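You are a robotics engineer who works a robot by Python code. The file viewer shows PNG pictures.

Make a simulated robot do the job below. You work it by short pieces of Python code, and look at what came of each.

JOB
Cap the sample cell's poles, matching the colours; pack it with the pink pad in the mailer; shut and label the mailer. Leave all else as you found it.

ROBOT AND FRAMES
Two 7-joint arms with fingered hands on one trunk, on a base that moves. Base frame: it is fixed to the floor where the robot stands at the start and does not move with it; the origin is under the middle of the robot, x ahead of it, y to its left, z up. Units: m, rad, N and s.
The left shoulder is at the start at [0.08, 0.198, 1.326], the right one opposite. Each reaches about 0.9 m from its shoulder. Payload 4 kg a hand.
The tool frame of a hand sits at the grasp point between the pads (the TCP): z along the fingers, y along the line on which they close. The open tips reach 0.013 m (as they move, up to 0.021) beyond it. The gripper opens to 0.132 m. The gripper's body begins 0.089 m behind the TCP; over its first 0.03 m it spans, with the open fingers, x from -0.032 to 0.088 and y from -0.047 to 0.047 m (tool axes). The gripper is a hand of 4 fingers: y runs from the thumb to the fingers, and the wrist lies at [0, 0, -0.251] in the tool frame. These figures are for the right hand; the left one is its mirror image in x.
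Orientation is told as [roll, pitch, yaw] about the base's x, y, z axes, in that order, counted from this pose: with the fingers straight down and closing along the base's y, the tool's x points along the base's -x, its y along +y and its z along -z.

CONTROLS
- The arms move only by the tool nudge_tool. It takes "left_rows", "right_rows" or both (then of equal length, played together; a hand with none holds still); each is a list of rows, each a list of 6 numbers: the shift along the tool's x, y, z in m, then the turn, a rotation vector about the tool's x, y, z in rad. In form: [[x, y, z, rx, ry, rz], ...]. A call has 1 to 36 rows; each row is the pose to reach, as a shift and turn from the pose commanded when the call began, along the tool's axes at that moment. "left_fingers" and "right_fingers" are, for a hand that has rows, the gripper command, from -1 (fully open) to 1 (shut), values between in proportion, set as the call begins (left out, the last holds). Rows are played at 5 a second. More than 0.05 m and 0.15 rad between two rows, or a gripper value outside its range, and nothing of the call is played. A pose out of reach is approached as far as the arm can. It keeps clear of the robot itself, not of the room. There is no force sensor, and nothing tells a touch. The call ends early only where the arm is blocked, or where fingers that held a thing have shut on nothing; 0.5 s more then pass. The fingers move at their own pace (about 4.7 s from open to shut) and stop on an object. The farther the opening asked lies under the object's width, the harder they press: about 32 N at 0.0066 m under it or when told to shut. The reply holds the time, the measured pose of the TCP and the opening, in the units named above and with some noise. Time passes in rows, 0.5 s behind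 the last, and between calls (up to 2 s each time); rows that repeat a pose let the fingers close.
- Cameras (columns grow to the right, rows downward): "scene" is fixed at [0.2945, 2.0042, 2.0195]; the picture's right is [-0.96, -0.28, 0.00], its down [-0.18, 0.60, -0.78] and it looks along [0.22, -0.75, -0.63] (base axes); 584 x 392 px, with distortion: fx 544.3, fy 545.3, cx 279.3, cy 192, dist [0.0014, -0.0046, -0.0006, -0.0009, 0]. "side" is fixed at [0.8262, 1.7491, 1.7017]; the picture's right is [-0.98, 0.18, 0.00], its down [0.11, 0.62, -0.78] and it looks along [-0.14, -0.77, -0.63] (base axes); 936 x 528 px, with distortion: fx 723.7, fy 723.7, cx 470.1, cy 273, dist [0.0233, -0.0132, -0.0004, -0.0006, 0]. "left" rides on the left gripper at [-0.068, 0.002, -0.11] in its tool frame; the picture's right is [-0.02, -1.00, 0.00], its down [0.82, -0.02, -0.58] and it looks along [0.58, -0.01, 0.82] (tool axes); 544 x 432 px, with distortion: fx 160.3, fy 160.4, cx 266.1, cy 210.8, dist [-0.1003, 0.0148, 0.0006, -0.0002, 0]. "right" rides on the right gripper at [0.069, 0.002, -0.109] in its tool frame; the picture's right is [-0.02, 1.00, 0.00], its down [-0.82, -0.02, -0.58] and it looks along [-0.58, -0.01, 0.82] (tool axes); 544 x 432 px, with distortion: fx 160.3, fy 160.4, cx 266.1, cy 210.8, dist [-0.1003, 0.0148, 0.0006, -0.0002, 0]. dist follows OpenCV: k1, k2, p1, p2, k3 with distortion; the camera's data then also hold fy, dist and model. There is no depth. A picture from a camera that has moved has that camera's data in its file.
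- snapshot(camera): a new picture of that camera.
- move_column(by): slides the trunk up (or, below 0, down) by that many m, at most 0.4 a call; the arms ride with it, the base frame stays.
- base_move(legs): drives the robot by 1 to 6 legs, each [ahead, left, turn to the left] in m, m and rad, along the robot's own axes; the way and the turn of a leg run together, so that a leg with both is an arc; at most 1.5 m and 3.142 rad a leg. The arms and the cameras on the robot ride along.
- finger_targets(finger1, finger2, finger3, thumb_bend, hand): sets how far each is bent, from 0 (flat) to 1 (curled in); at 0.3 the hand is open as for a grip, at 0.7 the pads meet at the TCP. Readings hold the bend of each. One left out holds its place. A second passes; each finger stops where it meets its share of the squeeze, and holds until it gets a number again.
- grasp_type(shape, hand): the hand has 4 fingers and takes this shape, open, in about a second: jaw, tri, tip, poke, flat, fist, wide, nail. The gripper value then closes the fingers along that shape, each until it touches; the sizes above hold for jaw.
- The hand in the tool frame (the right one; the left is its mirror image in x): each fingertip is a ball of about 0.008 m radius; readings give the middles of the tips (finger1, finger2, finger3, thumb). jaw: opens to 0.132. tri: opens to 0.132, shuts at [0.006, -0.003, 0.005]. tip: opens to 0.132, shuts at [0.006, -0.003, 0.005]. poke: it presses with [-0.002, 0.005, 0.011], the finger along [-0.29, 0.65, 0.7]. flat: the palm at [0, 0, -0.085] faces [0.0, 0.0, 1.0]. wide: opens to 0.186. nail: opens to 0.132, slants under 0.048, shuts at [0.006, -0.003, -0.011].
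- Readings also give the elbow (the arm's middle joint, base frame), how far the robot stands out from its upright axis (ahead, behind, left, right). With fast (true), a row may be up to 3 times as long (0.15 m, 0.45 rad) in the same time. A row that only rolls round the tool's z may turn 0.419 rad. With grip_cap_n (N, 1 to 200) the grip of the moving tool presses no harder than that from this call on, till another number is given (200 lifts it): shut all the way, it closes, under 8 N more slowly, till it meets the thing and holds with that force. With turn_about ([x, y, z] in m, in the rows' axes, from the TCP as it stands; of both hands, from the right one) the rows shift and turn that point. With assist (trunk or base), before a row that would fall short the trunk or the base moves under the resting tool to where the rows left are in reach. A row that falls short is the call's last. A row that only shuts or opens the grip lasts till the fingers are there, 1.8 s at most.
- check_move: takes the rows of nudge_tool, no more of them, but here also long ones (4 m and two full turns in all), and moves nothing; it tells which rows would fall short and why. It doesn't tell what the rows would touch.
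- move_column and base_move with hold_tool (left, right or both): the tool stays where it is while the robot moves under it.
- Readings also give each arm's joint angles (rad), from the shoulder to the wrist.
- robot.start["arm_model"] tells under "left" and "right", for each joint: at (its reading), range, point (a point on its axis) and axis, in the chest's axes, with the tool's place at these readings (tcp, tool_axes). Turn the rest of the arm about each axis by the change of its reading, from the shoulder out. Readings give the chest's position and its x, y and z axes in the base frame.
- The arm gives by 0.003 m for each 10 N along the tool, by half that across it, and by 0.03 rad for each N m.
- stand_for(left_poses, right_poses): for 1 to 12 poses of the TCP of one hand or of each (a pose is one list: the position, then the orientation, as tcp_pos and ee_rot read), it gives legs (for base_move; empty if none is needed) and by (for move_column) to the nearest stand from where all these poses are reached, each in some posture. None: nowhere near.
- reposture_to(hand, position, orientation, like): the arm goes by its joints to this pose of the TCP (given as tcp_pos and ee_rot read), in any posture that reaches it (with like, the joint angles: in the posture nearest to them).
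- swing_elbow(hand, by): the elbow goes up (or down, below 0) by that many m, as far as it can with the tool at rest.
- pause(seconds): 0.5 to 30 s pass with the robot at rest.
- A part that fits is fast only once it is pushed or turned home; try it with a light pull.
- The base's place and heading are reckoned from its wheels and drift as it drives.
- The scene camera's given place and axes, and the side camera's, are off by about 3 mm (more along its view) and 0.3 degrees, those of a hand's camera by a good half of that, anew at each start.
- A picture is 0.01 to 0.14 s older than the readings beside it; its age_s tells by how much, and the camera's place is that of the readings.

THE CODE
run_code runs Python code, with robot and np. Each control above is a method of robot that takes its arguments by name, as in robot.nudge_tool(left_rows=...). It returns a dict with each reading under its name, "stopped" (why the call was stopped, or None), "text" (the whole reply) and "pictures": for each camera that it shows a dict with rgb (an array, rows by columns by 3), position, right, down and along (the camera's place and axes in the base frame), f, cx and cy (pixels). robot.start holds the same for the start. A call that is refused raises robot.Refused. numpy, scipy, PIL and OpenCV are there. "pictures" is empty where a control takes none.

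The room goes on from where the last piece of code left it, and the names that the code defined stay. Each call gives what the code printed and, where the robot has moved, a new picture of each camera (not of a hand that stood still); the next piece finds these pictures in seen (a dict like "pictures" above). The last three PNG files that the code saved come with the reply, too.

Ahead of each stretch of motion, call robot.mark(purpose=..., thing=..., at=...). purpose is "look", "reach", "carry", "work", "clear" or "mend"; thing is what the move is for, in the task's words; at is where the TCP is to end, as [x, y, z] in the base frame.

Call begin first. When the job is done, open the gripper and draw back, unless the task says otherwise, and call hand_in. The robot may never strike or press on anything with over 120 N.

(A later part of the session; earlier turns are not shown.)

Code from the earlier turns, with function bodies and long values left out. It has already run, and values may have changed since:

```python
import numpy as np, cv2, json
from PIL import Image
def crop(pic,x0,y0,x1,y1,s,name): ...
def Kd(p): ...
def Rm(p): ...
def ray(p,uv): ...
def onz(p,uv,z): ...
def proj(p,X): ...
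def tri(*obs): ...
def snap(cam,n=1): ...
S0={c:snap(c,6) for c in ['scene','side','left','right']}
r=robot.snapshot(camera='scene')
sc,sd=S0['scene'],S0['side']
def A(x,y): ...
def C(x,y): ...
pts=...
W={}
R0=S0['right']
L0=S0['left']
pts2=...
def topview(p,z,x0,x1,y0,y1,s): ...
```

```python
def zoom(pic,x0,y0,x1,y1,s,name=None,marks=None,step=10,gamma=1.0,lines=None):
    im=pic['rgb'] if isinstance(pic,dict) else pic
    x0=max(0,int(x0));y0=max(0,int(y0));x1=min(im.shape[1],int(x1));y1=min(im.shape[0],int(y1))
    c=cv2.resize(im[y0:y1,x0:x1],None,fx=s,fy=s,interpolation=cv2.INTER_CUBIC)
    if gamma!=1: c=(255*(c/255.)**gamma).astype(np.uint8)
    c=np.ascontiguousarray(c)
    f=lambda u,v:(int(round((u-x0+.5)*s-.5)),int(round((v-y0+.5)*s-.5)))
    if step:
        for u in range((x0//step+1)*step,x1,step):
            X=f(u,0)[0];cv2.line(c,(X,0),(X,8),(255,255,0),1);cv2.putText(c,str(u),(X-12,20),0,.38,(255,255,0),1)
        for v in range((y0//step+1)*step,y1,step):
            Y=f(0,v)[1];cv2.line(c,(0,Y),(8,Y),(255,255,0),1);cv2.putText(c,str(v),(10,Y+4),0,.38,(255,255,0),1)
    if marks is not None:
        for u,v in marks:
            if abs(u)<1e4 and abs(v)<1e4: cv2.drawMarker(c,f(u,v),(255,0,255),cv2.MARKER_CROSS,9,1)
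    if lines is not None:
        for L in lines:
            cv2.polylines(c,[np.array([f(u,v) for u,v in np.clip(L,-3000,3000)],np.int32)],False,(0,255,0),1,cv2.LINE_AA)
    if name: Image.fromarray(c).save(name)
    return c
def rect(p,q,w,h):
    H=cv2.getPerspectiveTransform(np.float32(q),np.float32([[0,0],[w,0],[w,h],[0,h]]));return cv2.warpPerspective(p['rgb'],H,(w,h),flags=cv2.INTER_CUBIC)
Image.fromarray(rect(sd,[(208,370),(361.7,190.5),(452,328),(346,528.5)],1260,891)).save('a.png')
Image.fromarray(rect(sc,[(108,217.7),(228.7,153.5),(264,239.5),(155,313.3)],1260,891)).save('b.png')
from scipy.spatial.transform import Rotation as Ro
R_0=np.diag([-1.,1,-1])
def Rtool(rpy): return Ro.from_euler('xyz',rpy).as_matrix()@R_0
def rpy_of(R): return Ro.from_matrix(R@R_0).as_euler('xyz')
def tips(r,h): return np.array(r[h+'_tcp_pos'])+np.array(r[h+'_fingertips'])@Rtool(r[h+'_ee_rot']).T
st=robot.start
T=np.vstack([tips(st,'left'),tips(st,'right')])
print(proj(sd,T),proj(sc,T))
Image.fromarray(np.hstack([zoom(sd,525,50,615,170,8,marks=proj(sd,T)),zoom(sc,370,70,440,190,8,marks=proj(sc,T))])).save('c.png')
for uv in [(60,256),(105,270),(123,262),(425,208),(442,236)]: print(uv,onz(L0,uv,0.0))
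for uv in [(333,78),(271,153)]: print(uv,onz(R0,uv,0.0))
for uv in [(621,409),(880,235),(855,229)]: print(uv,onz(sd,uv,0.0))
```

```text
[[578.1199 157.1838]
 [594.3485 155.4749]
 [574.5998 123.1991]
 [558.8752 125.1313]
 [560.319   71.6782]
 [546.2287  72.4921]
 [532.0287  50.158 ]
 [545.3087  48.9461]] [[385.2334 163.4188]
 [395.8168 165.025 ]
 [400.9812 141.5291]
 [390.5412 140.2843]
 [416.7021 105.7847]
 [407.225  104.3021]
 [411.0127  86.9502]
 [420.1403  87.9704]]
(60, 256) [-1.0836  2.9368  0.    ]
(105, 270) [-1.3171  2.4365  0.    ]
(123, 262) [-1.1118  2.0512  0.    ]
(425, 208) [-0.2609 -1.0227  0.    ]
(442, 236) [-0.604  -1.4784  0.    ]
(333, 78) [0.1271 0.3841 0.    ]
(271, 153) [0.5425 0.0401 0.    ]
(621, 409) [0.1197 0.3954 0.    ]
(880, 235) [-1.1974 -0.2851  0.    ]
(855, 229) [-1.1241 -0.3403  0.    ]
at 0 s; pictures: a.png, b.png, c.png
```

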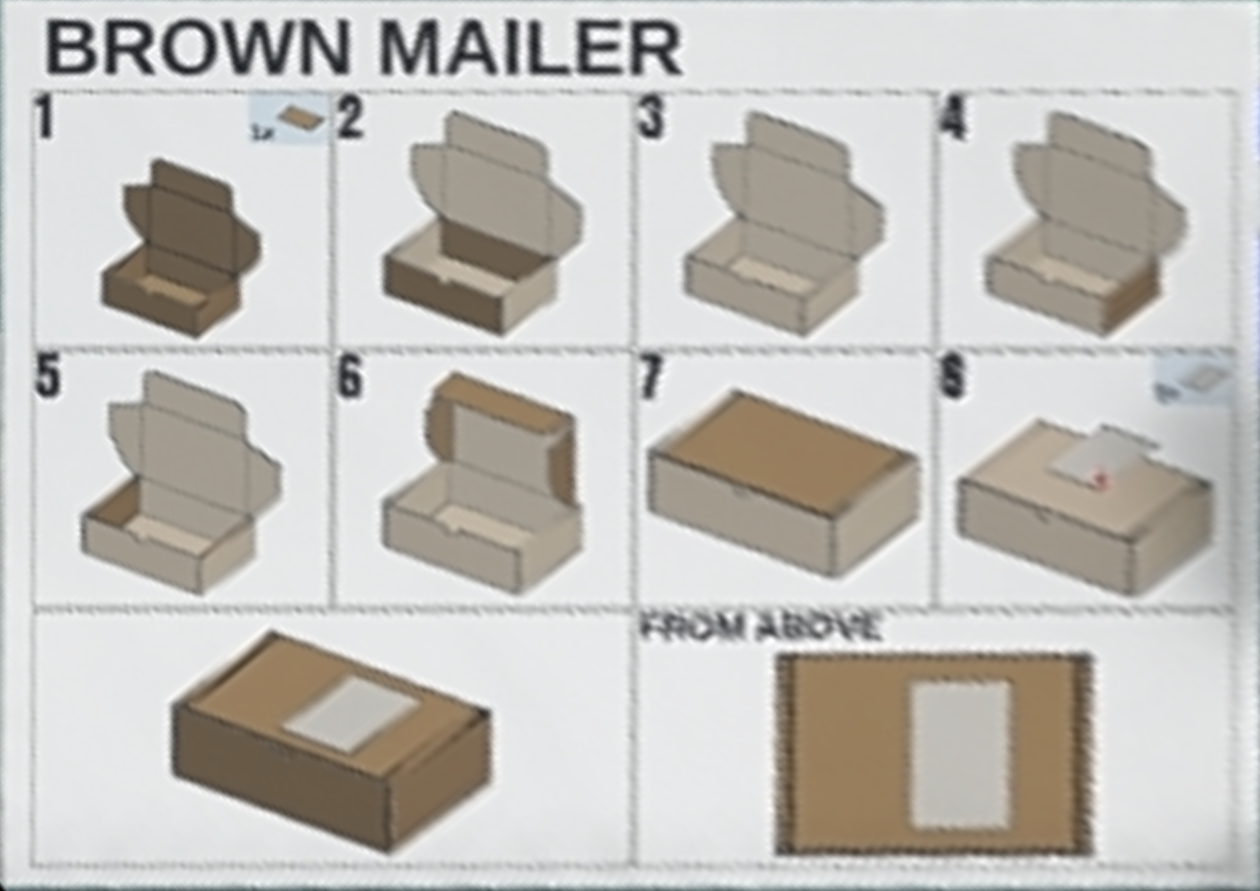

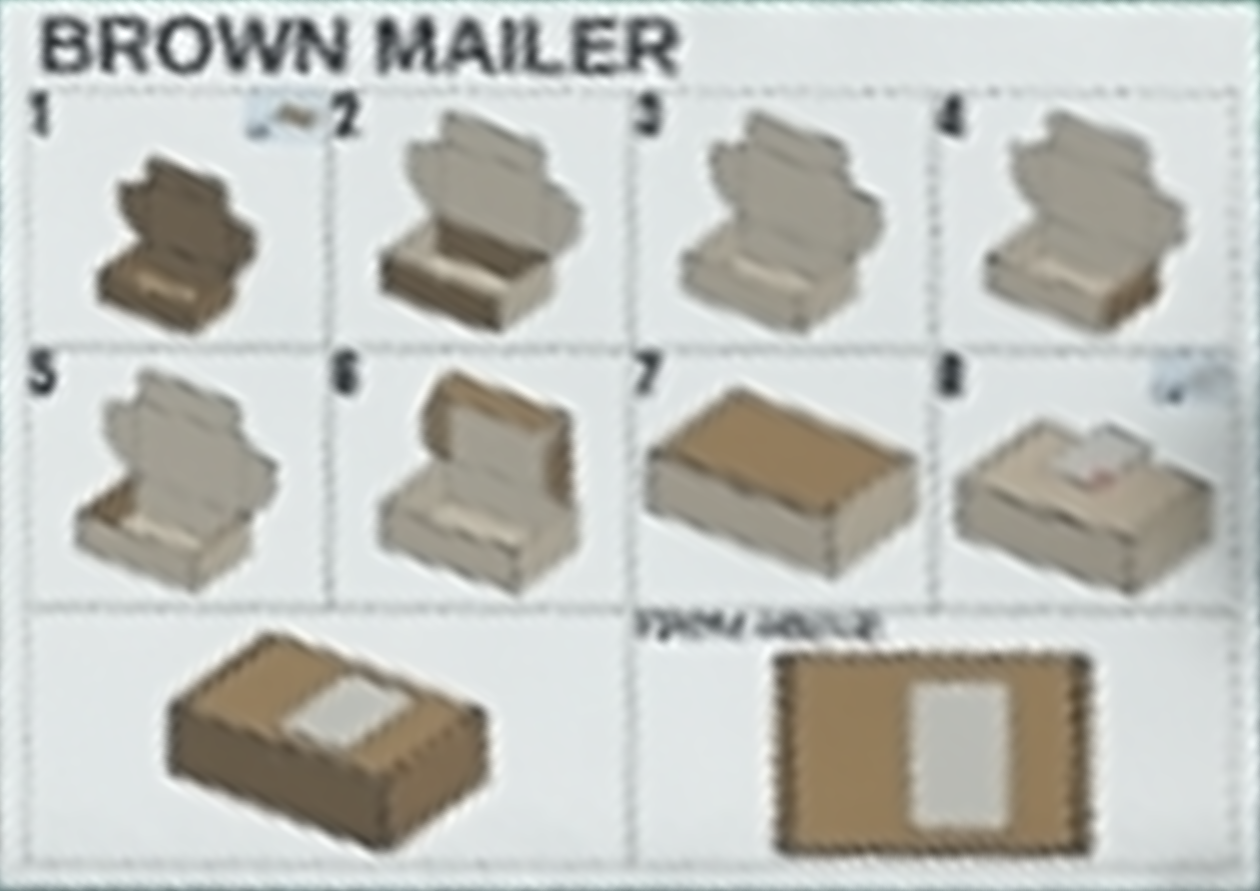

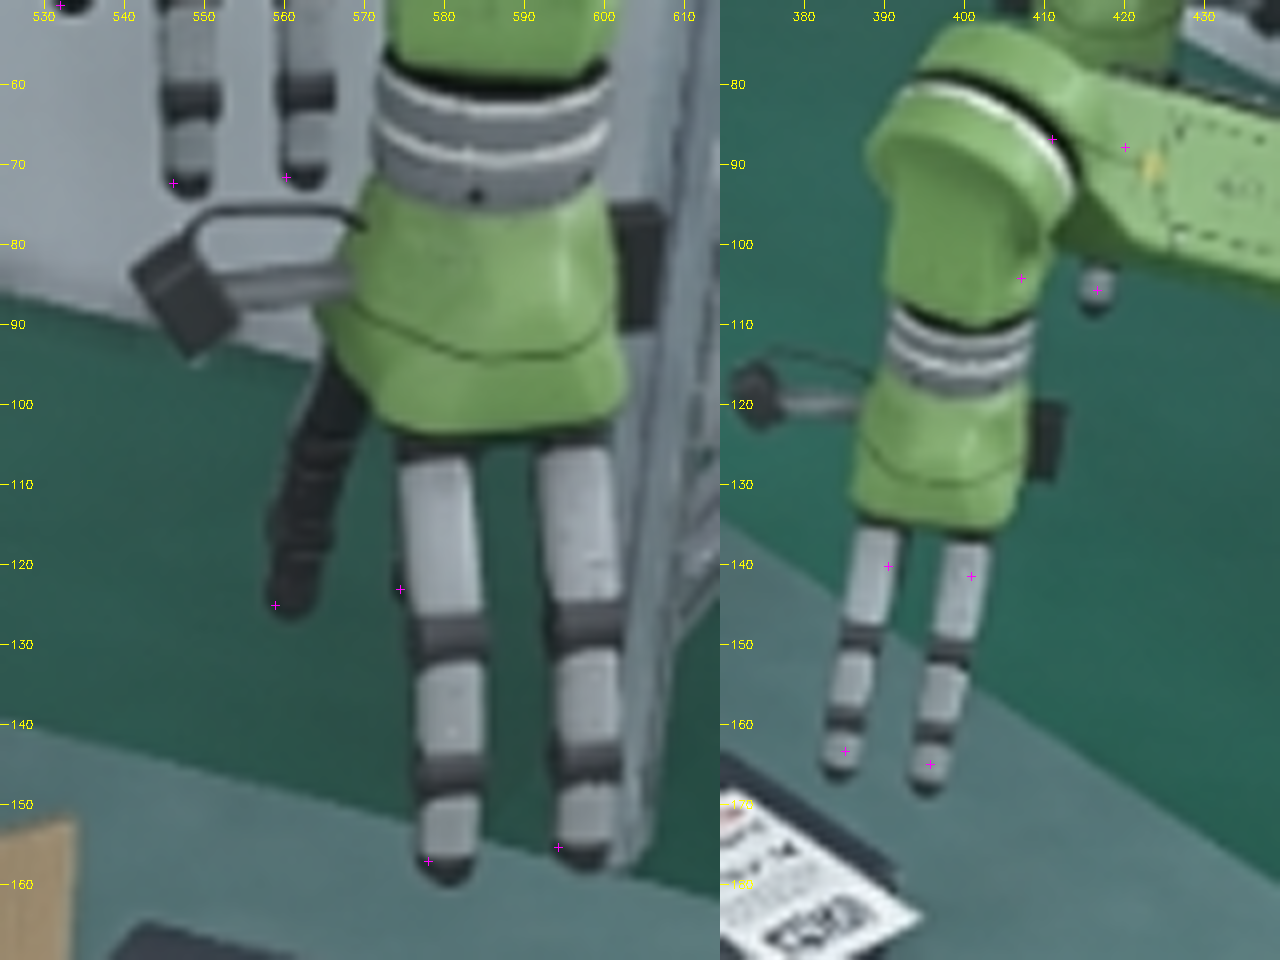

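```python
zoom(sd,435,115,615,235,7,'a.png')
zoom(sd,435,205,615,345,7,'b.png')
zoom(sd,355,135,495,270,8,'c.png')
```

```text
at 0 s; pictures: a.png, b.png, c.png
```

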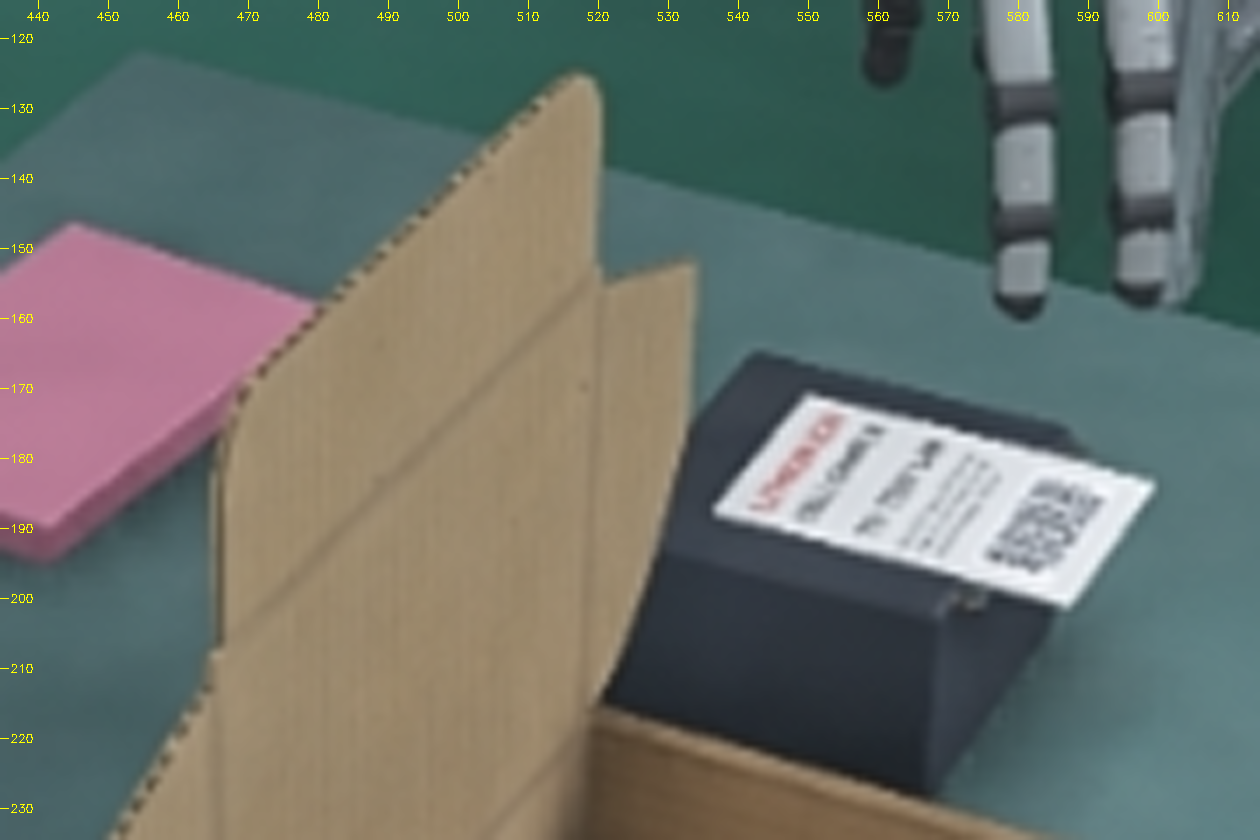

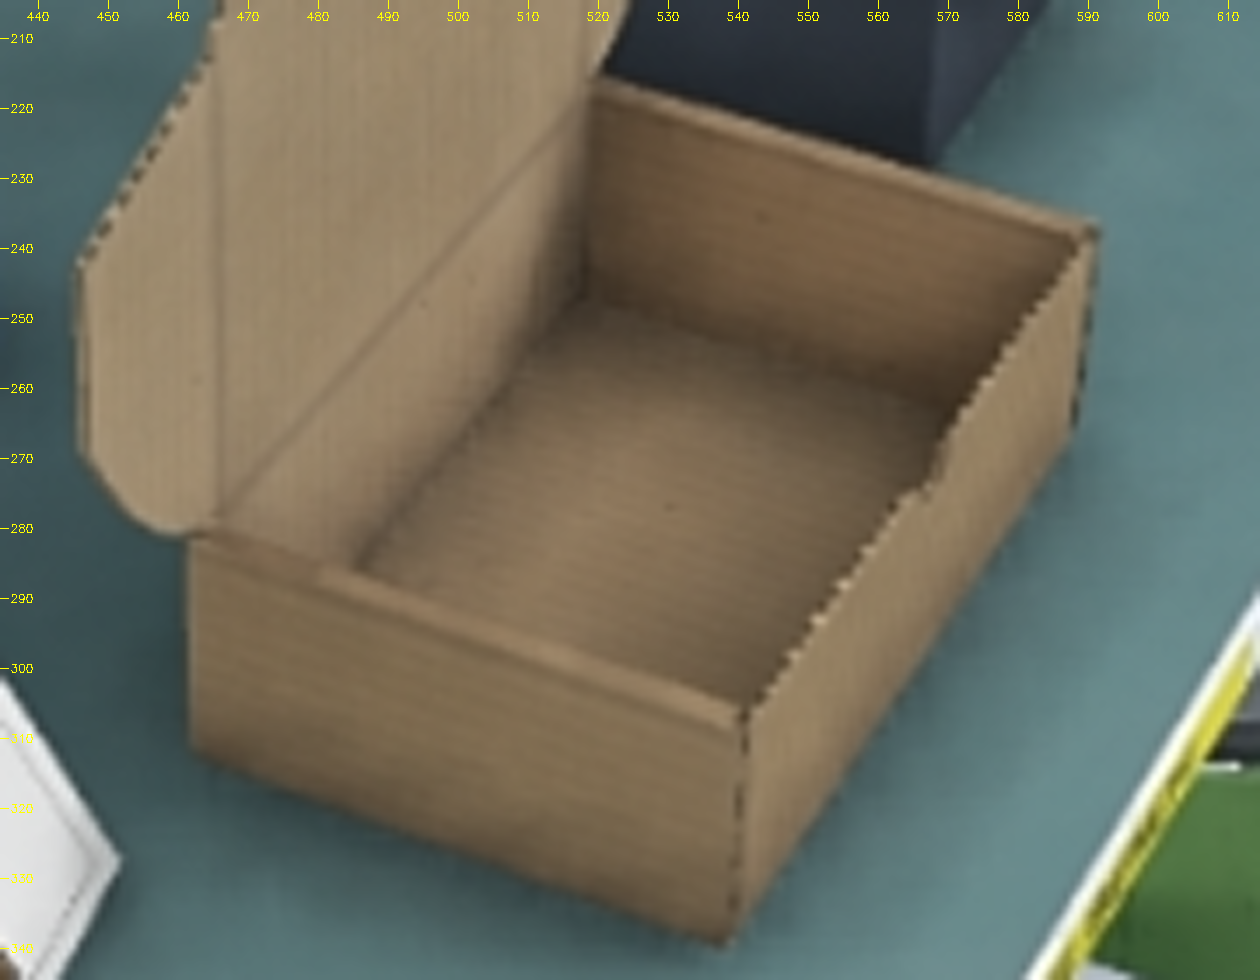

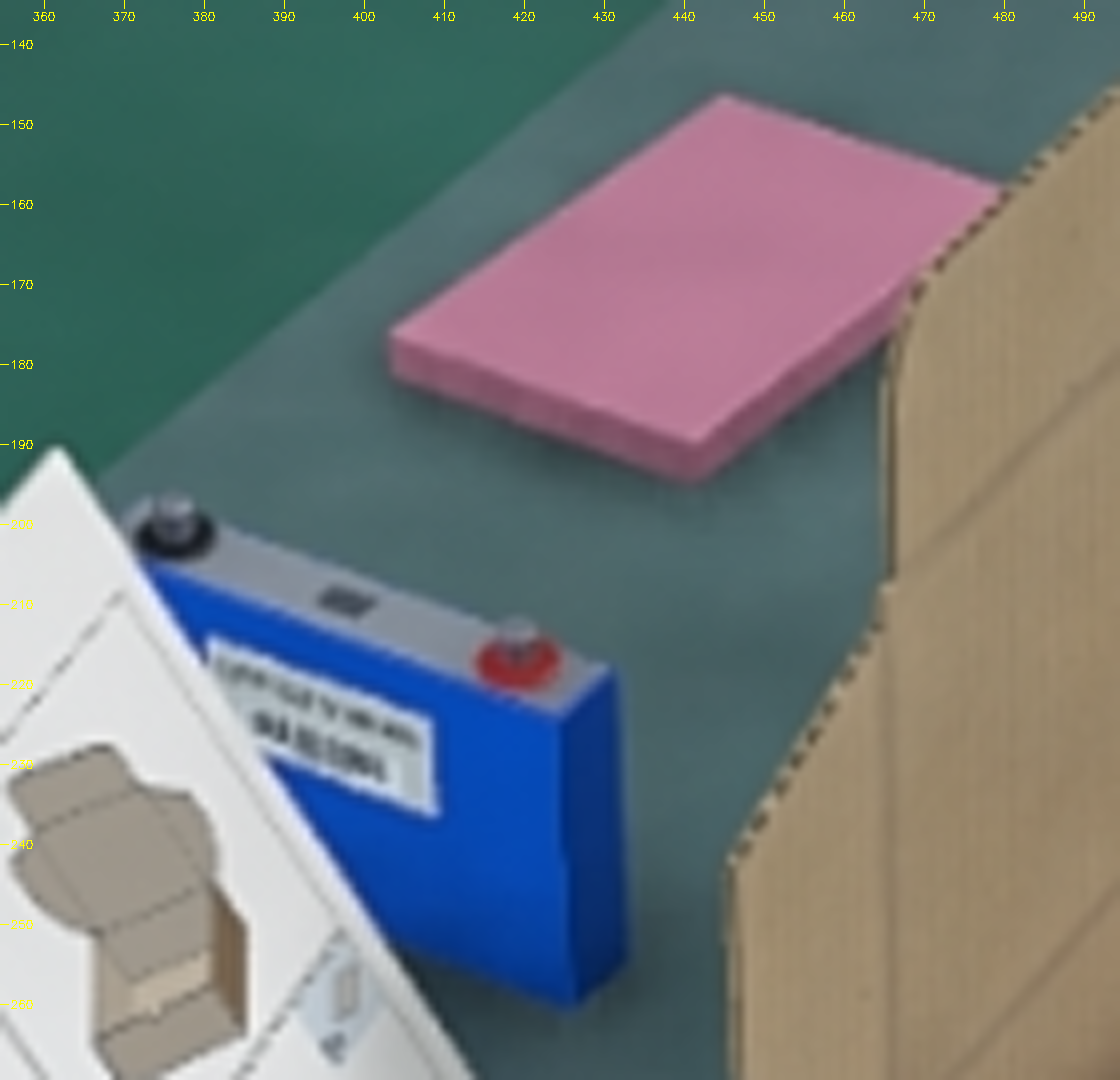

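```python
zoom(sc,250,130,400,270,8,'a.png')
Image.fromarray(np.hstack([zoom(sd,445,418,485,458,14,step=5,gamma=.6),zoom(sc,212,275,252,315,14,step=5,gamma=.6)])).save('b.png')
zoom(L0,0,0,300,210,4,'c.png',step=20)
```

```text
at 0 s; pictures: a.png, b.png, c.png
```

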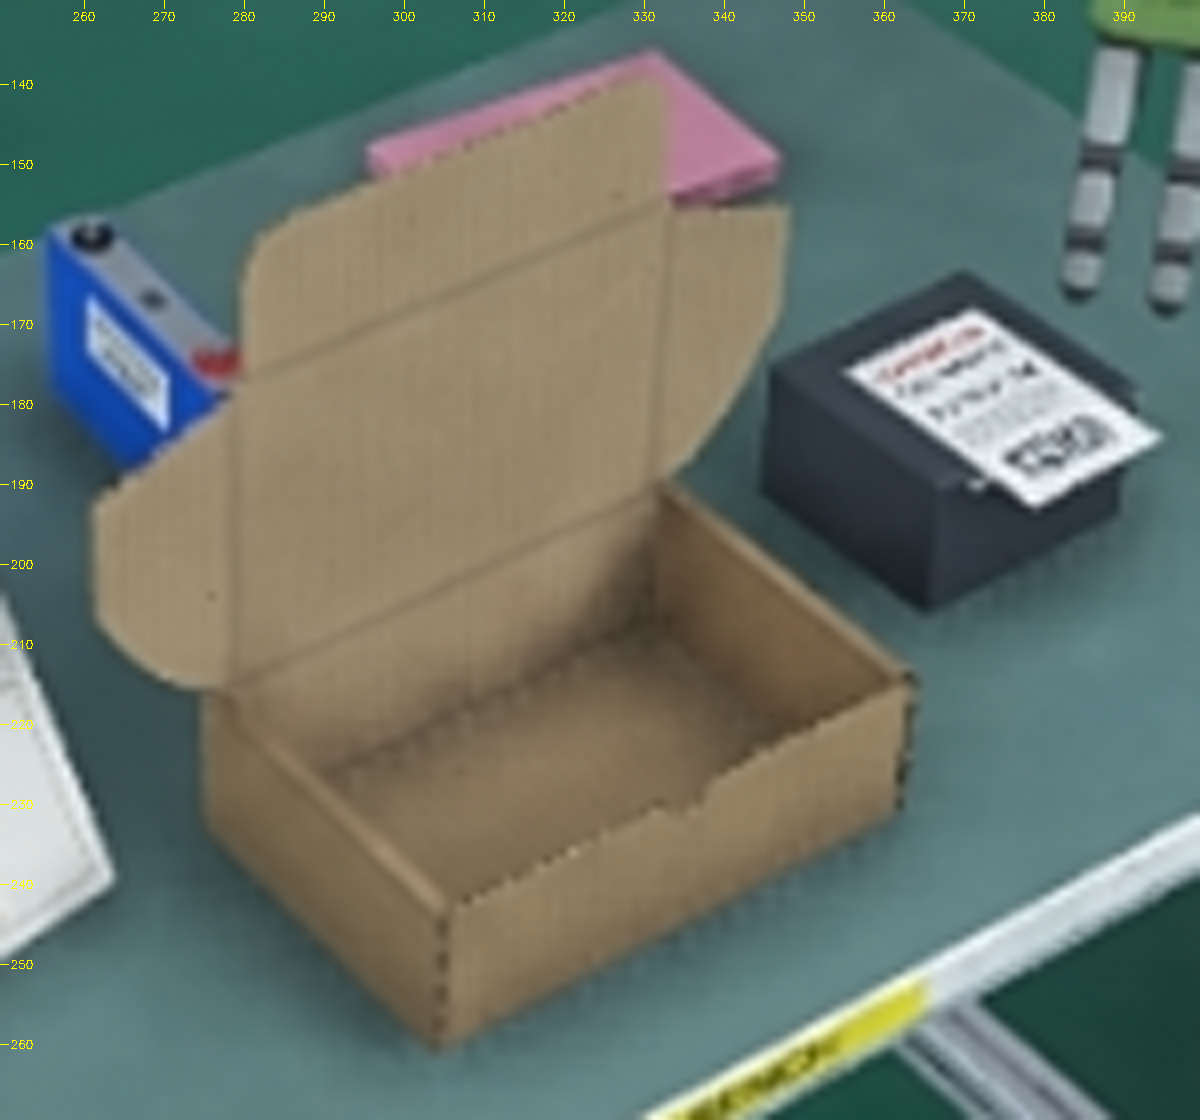

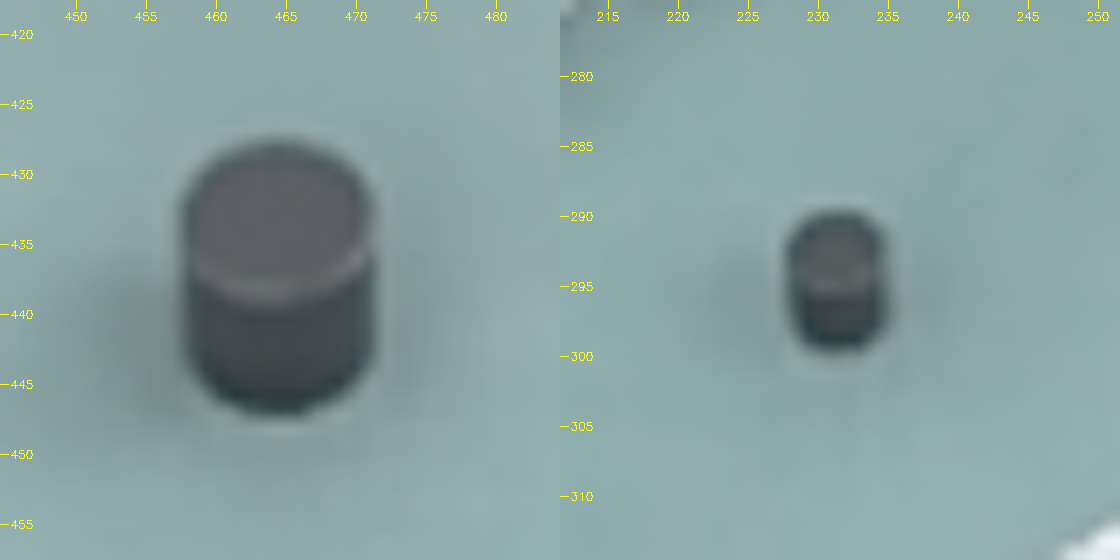

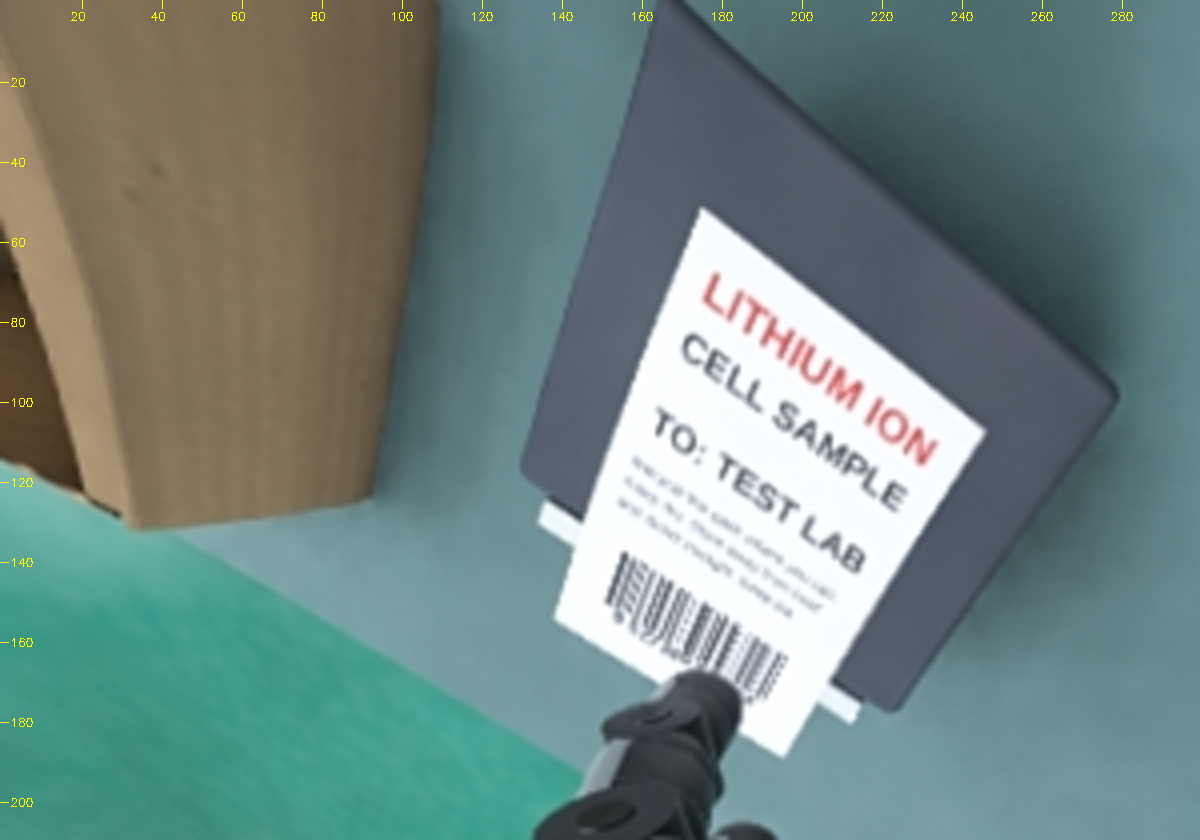

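```python
from scipy.optimize import least_squares
def Z(x0,y0,s): return lambda x,y:(x0+(x+.5)/s-.5,y0+(y+.5)/s-.5)
da,db,dc,ca,la,ra=Z(435,115,7),Z(435,205,7),Z(355,135,8),Z(250,130,8),Z(0,0,4),Z(300,140,4)
rb=Z(390,260,12)
obs={
'lab_BL':{'side':da(711,511),'scene':ca(844,371),'left':la(702,206),'right':ra(769,381)},
'lab_BR':{'side':da(806,393),'scene':ca(974,309),'left':la(987,431),'right':ra(735,311)},
'lab_FL':{'side':da(1069,609),'scene':ca(1036,510),'left':la(553,618)},
'lab_FR':{'side':da(1158,484),'scene':ca(1166,437),'left':la(783,759)},
'disp_BRt':{'side':da(755,349),'scene':ca(961,269),'left':la(1120,394),'right':ra(664,325)},
'disp_FLt':{'side':da(940,617),'scene':ca(942,487),'left':la(518,469)},
'disp_FRt':{'side':da(1070,428),'scene':ca(1138,386),'left':la(897,716)},
'box_FRt':{'side':db(1101,226),'scene':ca(918,676),'left':la(130,529)},
'box_FRb':{'side':db(1075,428),'scene':ca(903,810),'left':la(372,499)},
'box_FLt':{'side':db(741,724),'scene':ca(446,918)},
'box_FLb':{'side':db(727,950),'scene':ca(441,1056)},
'box_BLt':{'side':db(187,538),'scene':ca(201,697)},
'box_BLb':{'side':db(191,750),'scene':ca(205,830)},
'earR_top':{'side':da(697,259),'scene':ca(791,206)},
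'earL_top':{'side':db(79,262),'scene':ca(93,506)},
'lid_TL':{'side':da(222,655),'scene':ca(238,385)},
'lid_TR':{'side':da(598,265),'scene':ca(667,200)},
'pad_BR':{'side':dc(724,93),'scene':ca(655,49)},
'pad_BL':{'side':dc(388,333),'scene':ca(365,149)},
'pad_FR':{'scene':ca(782,157),'right':ra(96,496)},
'blackring':{'side':dc(174,533),'scene':ca(92,237)},
'redring':{'side':dc(518,661),'scene':ca(216,361),'right':rb(755,478)},
'vent':{'side':dc(346,602),'scene':ca(153,299)},
'cap_top':{'side':(464.3,433.2),'scene':(231.2,292.4)},
'card_TR':{'side':dc(57,444),'scene':(228.7,153.5)},
'card_BR':{'side':db(123,862),'scene':ca(116,880)},
'card_TL':{'side':(207.8,369.8),'scene':(107.5,217.7)},
'tab_FR':{'side':(682.5,180.5),'scene':(464.5,197),'left':(267.7,259.7)},
'tab_BR':{'side':da(143,50),'scene':A(720,72),'right':(264.5,248)},
'tab_BL':{'side':(69,440.5),'scene':(72.5,232)},
}
known={'side':[(T[0],(580.3,156.3)),(T[1],(597.2,154.5)),(T[3],(560.9,123.8)),(T[4],(562.4,70.2)),(T[5],(548,71.3))],
'scene':[(T[0],(384.5,164.6)),(T[1],(395.4,166.5)),(T[4],(416.4,107))]}
cams=['scene','side','left','right']
def adj(p,x):
    q=dict(p);R=Ro.from_rotvec(x[:3]).as_matrix()@Rm(p)
    q['right'],q['down'],q['along']=R;q['position']=np.array(p['position'])+Rm(p).T@x[3:6];return q
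names=list(obs)
X0=np.array([tri(*[(S0[c],uv) for c,uv in obs[n].items()])[0] for n in names])
def res(v):
    cs={c:adj(S0[c],v[6*i:6*i+6]) for i,c in enumerate(cams)};zt=v[24];X=v[25:].reshape(-1,3);r=[]
    for i,c in enumerate(cams):
        k=1 if i<2 else .55
        r+=list(v[6*i:6*i+3]/(.004*k))+list(v[6*i+3:6*i+6]/(np.array([.003,.003,.005])*k))
    for n,x in zip(names,X):
        for c,uv in obs[n].items(): r+=list((proj(cs[c],x)[0]-uv)/(.5 if c!='left' else 1.))
        if n.startswith('tab') or (n.startswith('box') and n.endswith('b')): r.append((x[2]-zt)/.001)
    for c in known:
        for x,uv in known[c]: r+=list((proj(cs[c],x)[0]-uv)/.5)
    return np.array(r)
s=least_squares(res,np.r_[np.zeros(24),.8,X0.ravel()],loss='soft_l1')
print(s.cost,s.x[:24].reshape(4,6),'table z',s.x[24])
CAL={c:s.x[6*i:6*i+6].copy() for i,c in enumerate(cams)}
W=dict(zip(names,s.x[25:].reshape(-1,3)));ZT=s.x[24]
sc,sd=adj(S0['scene'],CAL['scene']),adj(S0['side'],CAL['side'])
FL=onz(sc,(154.5,366.5),ZT);print(FL)
u=(W['tab_BL']-W['tab_BR'])+(FL-W['tab_FR']);u[2]=0;u/=np.linalg.norm(u);print(u)
TH=np.arctan2(u[1],u[0])-np.pi/2;print(TH)
RT=Ro.from_euler('z',TH).as_matrix();OT=np.array([*W['tab_FR'][:2],0])
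toT=lambda X:(np.array(X)-OT)@RT
toW=lambda X:np.array(X)@RT.T+OT
for n in names: print(n,W[n],toT(W[n]))
print(toT(FL))
```

```text
57.09400235205183 [[-0.0019 -0.0006  0.0013  0.0005 -0.0006 -0.0015]
 [ 0.0006  0.0017 -0.0003 -0.0014  0.0005  0.0049]
 [ 0.0005 -0.0005 -0.0005  0.0011 -0.0001 -0.0003]
 [ 0.0005 -0.0004 -0.0003  0.0004  0.0011 -0.0002]] table z 0.7990647711838753
[0.8247 1.3203 0.7991]
[0.6242 0.7813 0.    ]
-0.6740596579419588
lab_BL [0.4616 0.4788 0.8754] [0.2414 0.308  0.8754]
lab_BR [0.4154 0.4177 0.8754] [0.2435 0.2313 0.8754]
lab_FL [0.37   0.5485 0.874 ] [0.1264 0.3051 0.874 ]
lab_FR [0.3234 0.4871 0.8749] [0.1282 0.2281 0.8749]
disp_BRt [0.424  0.3865 0.8744] [0.2696 0.2123 0.8744]
disp_FLt [0.4093 0.5443 0.8733] [0.1596 0.3264 0.8733]
disp_FRt [0.3388 0.4487 0.8731] [0.1642 0.2077 0.8731]
box_FRt [0.3988 0.6699 0.875 ] [0.0731 0.418  0.875 ]
box_FRb [0.3983 0.6678 0.801 ] [0.074 0.416 0.801]
box_FLt [0.5475 0.8517 0.8727] [0.0758 0.6528 0.8727]
box_FLb [0.5471 0.8541 0.799 ] [0.074  0.6545 0.799 ]
box_BLt [0.6702 0.7632 0.8777] [0.2269 0.6603 0.8777]
box_BLb [0.6691 0.7567 0.7993] [0.2301 0.6545 0.7993]
earR_top [0.486  0.5323 0.9938] [0.2271 0.3649 0.9938]
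earL_top [0.7009 0.8003 0.996 ] [0.2277 0.7084 0.996 ]
lid_TL [0.6586 0.7516 1.0255] [0.225  0.644  1.0255]
lid_TR [0.5285 0.5872 1.0263] [0.226  0.4344 1.0263]
pad_BR [0.611  0.1602 0.8156] [0.557  0.1522 0.8156]
pad_BL [0.7286 0.2894 0.8184] [0.5683 0.3266 0.8184]
pad_FR [0.5546 0.1383 0.8532] [0.5266 0.0999 0.8532]
blackring [0.8002 0.4985 0.8926] [0.4937 0.5346 0.8926]
redring [0.7213 0.5698 0.892 ] [0.3875 0.5411 0.892 ]
vent [0.7604 0.5351 0.8914] [0.4397 0.5384 0.8914]
cap_top [0.7142 1.0511 0.8201] [0.0816 0.9127 0.8201]
card_TR [0.8268 0.729  1.0655] [0.3706 0.7313 1.0655]
card_BR [0.6942 0.803  0.8062] [0.2208 0.7064 0.8062]
card_TL [1.0316 1.0956 1.0634] [0.3017 1.1456 1.0634]
tab_FR [0.0808 0.3889 0.7981] [0.     0.     0.7981]
tab_BR [0.5613 0.0039 0.7988] [ 0.6157 -0.001   0.7988]
tab_BL [1.3094 0.9403 0.799 ] [0.6158 1.1976 0.799 ]
[-0.0001  1.192   0.7991]
at 0 s; pictures: none, as the robot has not moved
```

```python
del obs['pad_FR'];obs['pad_BR']['right']=ra(96,496)
names=list(obs);X0=np.array([W[n] for n in names])
s=least_squares(res,np.r_[np.zeros(24),.8,X0.ravel()],loss='soft_l1')
print(s.cost,s.x[:24].reshape(4,6),'table z',s.x[24])
CAL={c:s.x[6*i:6*i+6].copy() for i,c in enumerate(cams)}
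W=dict(zip(names,s.x[25:].reshape(-1,3)));ZT=s.x[24]
sc,sd=adj(S0['scene'],CAL['scene']),adj(S0['side'],CAL['side'])
for n in names: print(n,toT(W[n]))
zc=0.891
for n,uv,z in [('cell FL top',dc(561,719),zc),('cell FR top',dc(616,666),zc),('cell FL bot',dc(572,1011),ZT),('cell FR bot',dc(629,962),ZT),('cell BR top',dc(160,486),zc),
 ('pad FL top',dc(694,443),.818),('pad FL bot',dc(694,486),ZT),('pad BL top',dc(388,333),.818),('pad BL bot',dc(391,376),ZT),('padBR',dc(724,93),.818),('cap bot',(464.4,441.8),ZT),('cap l',(457.4,433.2),.82),('cap r',(471.3,433.2),.82),
 ('ring l',dc(475,661),.893),('ring r',dc(560,661),.893),('stud l',dc(498,628),.905),('stud r',dc(536,628),.905),('wall in L',db(745,704),.875),('wall in R',db(1082,240),.875)]:
    print(n,toT(onz(sd,uv,z)))
print('padFR',toT(onz(sc,ca(782,157),.818)),'cell BL',toT(onz(sc,ca(47,228),zc)))
def onx(p,uv,x):
    o,v=ray(p,uv);o=toT(o);v=v@RT;return o+v*(x-o[0])/v[0]
for n,uv in [('flap top L',da(245,385)),('flap top R',da(572,72)),('flap L',da(215,450)),('flap R',da(602,105)),('earL0',da(215,680)),('earL1',db(79,262)),('earL2',db(82,450)),('earL3',db(110,495)),('earL4',db(160,533)),('earL5',db(215,525)),('hingeL',db(222,512)),('hingeR',db(590,100))]:
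    print(n,onx(sd,uv,.227))
R0c=adj(R0,CAL['right'])
print('red cap',toT(onz(R0c,(427.9,309.8),.82)))
print('robot',toT([0,0,0]),-TH)
```

```text
13.544418192116865 [[-0.0017 -0.0008  0.0012  0.0001 -0.0009 -0.0009]
 [ 0.0007  0.0017 -0.0004 -0.0013  0.0004  0.0052]
 [ 0.0005 -0.0005 -0.0004  0.0009 -0.0001 -0.0005]
 [ 0.0008 -0.0002  0.0002  0.0001  0.0015 -0.0008]] table z 0.7991543150775221
lab_BL [0.2413 0.3082 0.8757]
lab_BR [0.2434 0.2316 0.8756]
lab_FL [0.1263 0.3054 0.8742]
lab_FR [0.1282 0.2283 0.8751]
disp_BRt [0.2695 0.2126 0.8746]
disp_FLt [0.1595 0.3266 0.8734]
disp_FRt [0.1641 0.208  0.8732]
box_FRt [0.073  0.4182 0.8752]
box_FRb [0.0739 0.4162 0.8012]
box_FLt [0.0757 0.6528 0.8729]
box_FLb [0.074  0.6545 0.799 ]
box_BLt [0.2269 0.6602 0.8778]
box_BLb [0.2301 0.6545 0.7994]
earR_top [0.2271 0.3649 0.9938]
earL_top [0.2277 0.7084 0.996 ]
lid_TL [0.225  0.6439 1.0255]
lid_TR [0.226  0.4343 1.0263]
pad_BR [0.5571 0.1517 0.8151]
pad_BL [0.5683 0.3263 0.8182]
blackring [0.4937 0.5344 0.8925]
redring [0.3874 0.5413 0.8923]
vent [0.4397 0.5382 0.8913]
cap_top [0.0816 0.9127 0.8203]
card_TR [0.3706 0.7312 1.0655]
card_BR [0.2208 0.7063 0.8062]
card_TL [0.3017 1.1454 1.0634]
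tab_FR [-0.      0.0002  0.7982]
tab_BR [ 0.6159 -0.001   0.7989]
tab_BL [0.6157 1.1974 0.7991]
cell FL top [0.3662 0.5559 0.891 ]
cell FR top [0.3662 0.5302 0.891 ]
cell FL bot [0.3685 0.554  0.7992]
cell FR bot [0.3663 0.5296 0.7992]
cell BR top [0.5106 0.5163 0.891 ]
pad FL top [0.4609 0.3345 0.818 ]
pad FL bot [0.4648 0.3287 0.7992]
pad BL top [0.5689 0.3257 0.818 ]
pad BL bot [0.5729 0.3199 0.7992]
padBR [0.5544 0.1564 0.818 ]
cap bot [0.0817 0.9125 0.7992]
cap l [0.0908 0.9176 0.82  ]
cap r [0.0723 0.9076 0.82  ]
ring l [0.3961 0.5473 0.893 ]
ring r [0.3778 0.5373 0.893 ]
stud l [0.3888 0.5472 0.905 ]
stud r [0.3807 0.5427 0.905 ]
wall in L [0.0773 0.6475 0.875 ]
wall in R [0.0753 0.4271 0.875 ]
padFR [0.4447 0.1642 0.818 ] cell BL [0.5129 0.5457 0.891 ]
flap top L [0.227  0.6286 1.0908]
flap top R [0.227  0.4542 1.0917]
flap L [0.227  0.6431 1.0811]
flap R [0.227  0.4346 1.0733]
earL0 [0.227  0.6439 1.0176]
earL1 [0.227  0.7097 0.9973]
earL2 [0.227  0.7107 0.942 ]
earL3 [0.227  0.6981 0.9191]
earL4 [0.227  0.6739 0.8897]
earL5 [0.227  0.6455 0.8718]
hingeL [0.227  0.6418 0.8734]
hingeR [0.227  0.4224 0.869 ]
red cap [0.5019 0.8404 0.82  ]
robot [ 0.1796 -0.3543  0.    ] 0.6740596579419588
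at 0 s; pictures: none, as the robot has not moved
```

```python
for uv in [(140,0),(300,35),(450,65),(540,87),(750,135),(930,178)]: print('wall',toT(onz(sd,uv,0)))
for uv in [(280,2),(385,52),(510,115),(555,140),(583,158)]: print('wall sc',toT(onz(sc,uv,0)))
for uv in [(880,235),(855,229),(638,117)]: print('bench2',toT(onz(sd,uv,0)))
for uv in [(265,98),(213,80),(316,80),(200,10),(323,10)]: print('base',onz(R0c,uv,0.25))
print('estop',tri((R0c,(293,74)),(sc,(425.5,251.5))))
ps=[robot.snapshot(camera='right') for i in range(4)]
print([p['pictures']['right']['position'] for p in ps],ps[0].keys())
AM=robot.start['arm_model']
def fk(h,q):
    m=AM[h];R=np.eye(3);t=np.zeros(3);P=[];Ax=[]
    for i in range(7):
        p=np.array(m['point'][i]);a=np.array(m['axis'][i]);a=a/np.linalg.norm(a)
        P.append(R@p+t);Ax.append(R@a)
        Ri=Ro.from_rotvec(a*(q[i]-m['at'][i])).as_matrix()
        t=R@(p-Ri@p)+t;R=R@Ri
    return R@np.array(m['tcp'])+t,R@np.array(m['tool_axes']).T,np.array(P),np.array(Ax)
def ik(h,p,R,q0,it=60):
    q=np.array(q0,float);lo,hi=np.array(AM[h]['range']).T
    for k in range(it):
        t,Rc,P,Ax=fk(h,q);e=np.r_[p-t,.3*Ro.from_matrix(R@Rc.T).as_rotvec()]
        if np.linalg.norm(e)<2e-4: break
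        J=np.vstack([np.cross(Ax,t-P).T,.3*Ax.T]);w=np.ones(7)
        for _ in range(3):
            Jw=J*w;dq=w*(Jw.T@np.linalg.solve(Jw@Jw.T+1e-4*np.eye(6),e))
            bad=((q+dq>hi-.02)&(dq>0))|((q+dq<lo+.02)&(dq<0))
            if not (bad&(w>.5)).any(): break
            w[bad]=0.02
        dq*=min(1,.25/np.abs(dq).max());q=np.clip(q+dq,lo+.005,hi-.005)
    return q,np.linalg.norm(e)
print(robot.stand_for(right_poses=[[*toW([.50,.84,.81]),0,0,TH+np.pi],[*toW([.387,.541,.92]),0,0,TH+np.pi]]))
```

```text
wall [ 4.2114 -1.8868  0.    ]
wall [ 2.8281 -1.909  -0.    ]
wall [ 1.77   -1.9578 -0.    ]
wall [ 1.1883 -1.9343  0.    ]
wall [ 0.0615 -1.9172  0.    ]
wall [-0.7214 -1.8844 -0.    ]
wall sc [ 3.7831 -1.8694  0.    ]
wall sc [ 2.2666 -1.9174  0.    ]
wall sc [ 0.978  -1.9158  0.    ]
wall sc [ 0.5999 -1.89    0.    ]
wall sc [ 0.3727 -1.8502  0.    ]
bench2 [-0.5691 -1.3132  0.    ]
bench2 [-0.4778 -1.3106  0.    ]
bench2 [ 0.6021 -1.8444  0.    ]
base [0.233  0.0106 0.25  ]
base [ 0.1554 -0.2061  0.25  ]
base [0.1661 0.2268 0.25  ]
base [-0.0676 -0.2181  0.25  ]
base [-0.056   0.2295  0.25  ]
estop (array([0.146 , 0.1276, 0.2571]), [0.0003515594948601925, 0.0003515594948602322])
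[array([0.2499, 0.0149, 1.0723]), array([0.2499, 0.0149, 1.0723]), array([0.2499, 0.0149, 1.0723]), array([0.2499, 0.0149, 1.0723])] dict_keys(['stopped', 'text', 'taken', 'pictures'])
{'stopped': None, 'text': 'legs: [[0.525, 1.05, 0.0]]\nby: 0.0', 'legs': [[0.525, 1.05, 0.0]], 'by': 0.0, 'pictures': {}}
at 0 s; pictures: scene, side
```

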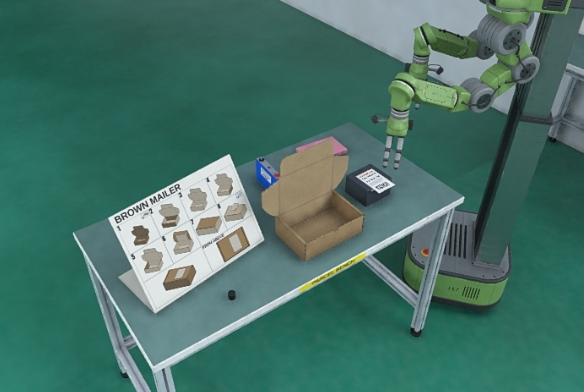

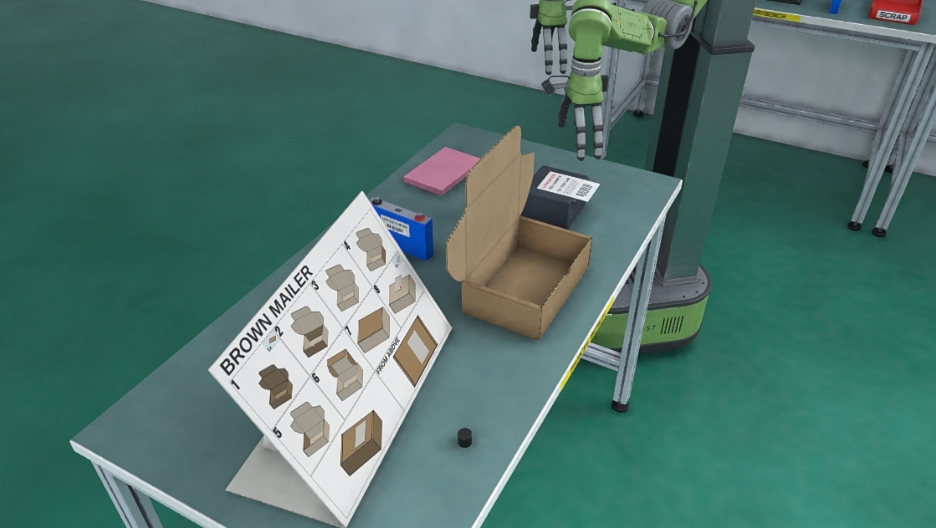

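```python
def rot2(a): return np.array([[np.cos(a),-np.sin(a)],[np.sin(a),np.cos(a)]])
def leg(a,b):
    d=rot2(-a[2])@(np.array(b[:2])-a[:2]);t=b[2]-a[2]
    if abs(t)>1e-6: d=rot2(-t/2)@d*(t/2)/np.sin(t/2)
    return [float(d[0]),float(d[1]),float(t)]
def along_leg(a,l,f):
    t=l[2]*f;d=np.array(l[:2])*f
    if abs(t)>1e-6: d=rot2(t/2)@d*np.sin(t/2)/(t/2)
    return np.r_[np.array(a[:2])+rot2(a[2])@d,a[2]+t]
FOOT=np.array([[x,y] for x in np.linspace(-.275,.235,8) for y in (-.225,.225)]+[[x,y] for x in (-.275,.235) for y in np.linspace(-.2,.2,6)])
def dtab(P): return np.hypot(np.maximum(0,np.maximum(-P[:,0],P[:,0]-.616)),np.maximum(0,np.maximum(-P[:,1],P[:,1]-1.197))).min()
def simdrive(way,hands):
    for a,b in zip(way[:-1],way[1:]):
        l=leg(np.array(a),b);print('leg',np.round(l,3))
        for f in np.linspace(0,1,7):
            p=along_leg(a,l,f);print('  ',p,round(dtab(p[:2]+FOOT@rot2(p[2]).T),3),[np.round(p[:2]+rot2(p[2])@h,2) for h in hands])
way=[[.1796,-.3543,-TH],[.80,-.40,np.radians(100)],[.99,.50,np.pi]]
simdrive(way,[np.array([.35,.40]),np.array([.32,.013])])
```

```text
leg [ 0.185 -0.626  1.071]
   [ 0.1796 -0.3543  0.6741] 0.032 [array([0.2 , 0.18]), array([ 0.42, -0.14])]
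   [ 0.2739 -0.4083  0.8526] 0.083 [array([0.2 , 0.12]), array([ 0.47, -0.16])]
   [ 0.3763 -0.4447  1.0311] 0.127 [array([0.21, 0.06]), array([ 0.53, -0.16])]
   [ 0.4835 -0.4623  1.2097] 0.163 [array([0.23, 0.01]), array([ 0.58, -0.16])]
   [ 0.5922 -0.4606  1.3882] 0.189 [array([ 0.26, -0.04]), array([ 0.64, -0.14])]
   [ 0.6988 -0.4396  1.5668] 0.204 [array([ 0.3 , -0.09]), array([ 0.69, -0.12])]
   [ 0.8    -0.4     1.7453] 0.191 [array([ 0.35, -0.12]), array([ 0.73, -0.09])]
leg [ 0.47  -0.881  1.396]
   [ 0.8    -0.4     1.7453] 0.191 [array([ 0.35, -0.12]), array([ 0.73, -0.09])]
   [ 0.918  -0.2831  1.978 ] 0.149 [array([ 0.41, -0.12]), array([0.78, 0.01])]
   [ 1.0058 -0.142   2.2108] 0.112 [array([ 0.48, -0.1 ]), array([0.8 , 0.11])]
   [1.0588 0.0154 2.4435] 0.118 [array([ 0.53, -0.07]), array([0.81, 0.21])]
   [1.074  0.1809 2.6762] 0.147 [array([ 0.58, -0.02]), array([0.78, 0.31])]
   [1.0507 0.3453 2.9089] 0.154 [array([0.62, 0.04]), array([0.74, 0.41])]
   [0.99   0.5    3.1416] 0.139 [array([0.64, 0.1 ]), array([0.67, 0.49])]
at 0 s; pictures: none, as the robot has not moved
```

```python
LAST=robot.start
def baseT(r):
    x,y,h=r['robot x, y, heading'];return np.r_[toT([x,y,0])[:2],h-TH]
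robot.mark(purpose='reach',thing='red pole cap',at=[float(v) for v in toW([.67,.49,.963])])
r=LAST=robot.base_move(legs=[leg(np.array(way[0]),way[1])])
print(r['stopped'],baseT(r))
if r['stopped'] is None and np.linalg.norm(baseT(r)[:2]-way[1][:2])<.06:
    r=LAST=robot.base_move(legs=[leg(baseT(r),way[2])])
    print(baseT(r))
print(r['text'])
```

```text
None [ 0.8071 -0.4075  1.7361]
[0.9942 0.5044 3.1241]
time: 10.0
left_tcp_pos: [0.6491, 0.079, 0.9432]
left_ee_rot: [-0.001, 0.002, 2.446]
left_gripper_width: 0.1318
left_shape: jaw
left_bend: [0.3, 0.3, 0.3, 0.3]
left_fingertips: [[-0.0178, 0.0739, 0.0048], [0.0177, 0.0736, 0.0046], [0.0185, -0.0743, 0.0044], [-0.0184, -0.0735, 0.0053]]
left_joint angles: [0.639, -0.679, 1.491, 1.176, 1.096, -2.639, 2.028]
left_elbow: [0.9421, 0.0639, 1.1039]
right_tcp_pos: [0.9186, 0.3557, 0.9634]
right_ee_rot: [-0.002, -0.001, 2.449]
right_gripper_width: 0.132
right_shape: jaw
right_bend: [0.3, 0.3, 0.3, 0.3]
right_fingertips: [[0.018, 0.0739, 0.0054], [-0.0183, 0.0738, 0.0048], [-0.0183, -0.0738, 0.0055], [0.0182, -0.0749, 0.0052]]
right_joint angles: [-0.724, -0.848, 1.681, 1.15, 1.079, -2.618, 0.232]
right_elbow: [1.2144, 0.3636, 1.1264]
trunk travel left (down, up): [-0.733, 0.107]
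robot x, y, heading: [1.1724, 0.1625, 2.45]
stands out: [0.444, 0.275, 0.482, 0.364]
chest position: [1.17, 0.1618, 1.3228]
chest axes: [[-0.7689, 0.6393, -0.0005], [-0.6393, -0.7689, -0.0014], [-0.0013, -0.0008, 1.0]]
cut short: leg 1
at 10 s; pictures: scene, right, left, side
```

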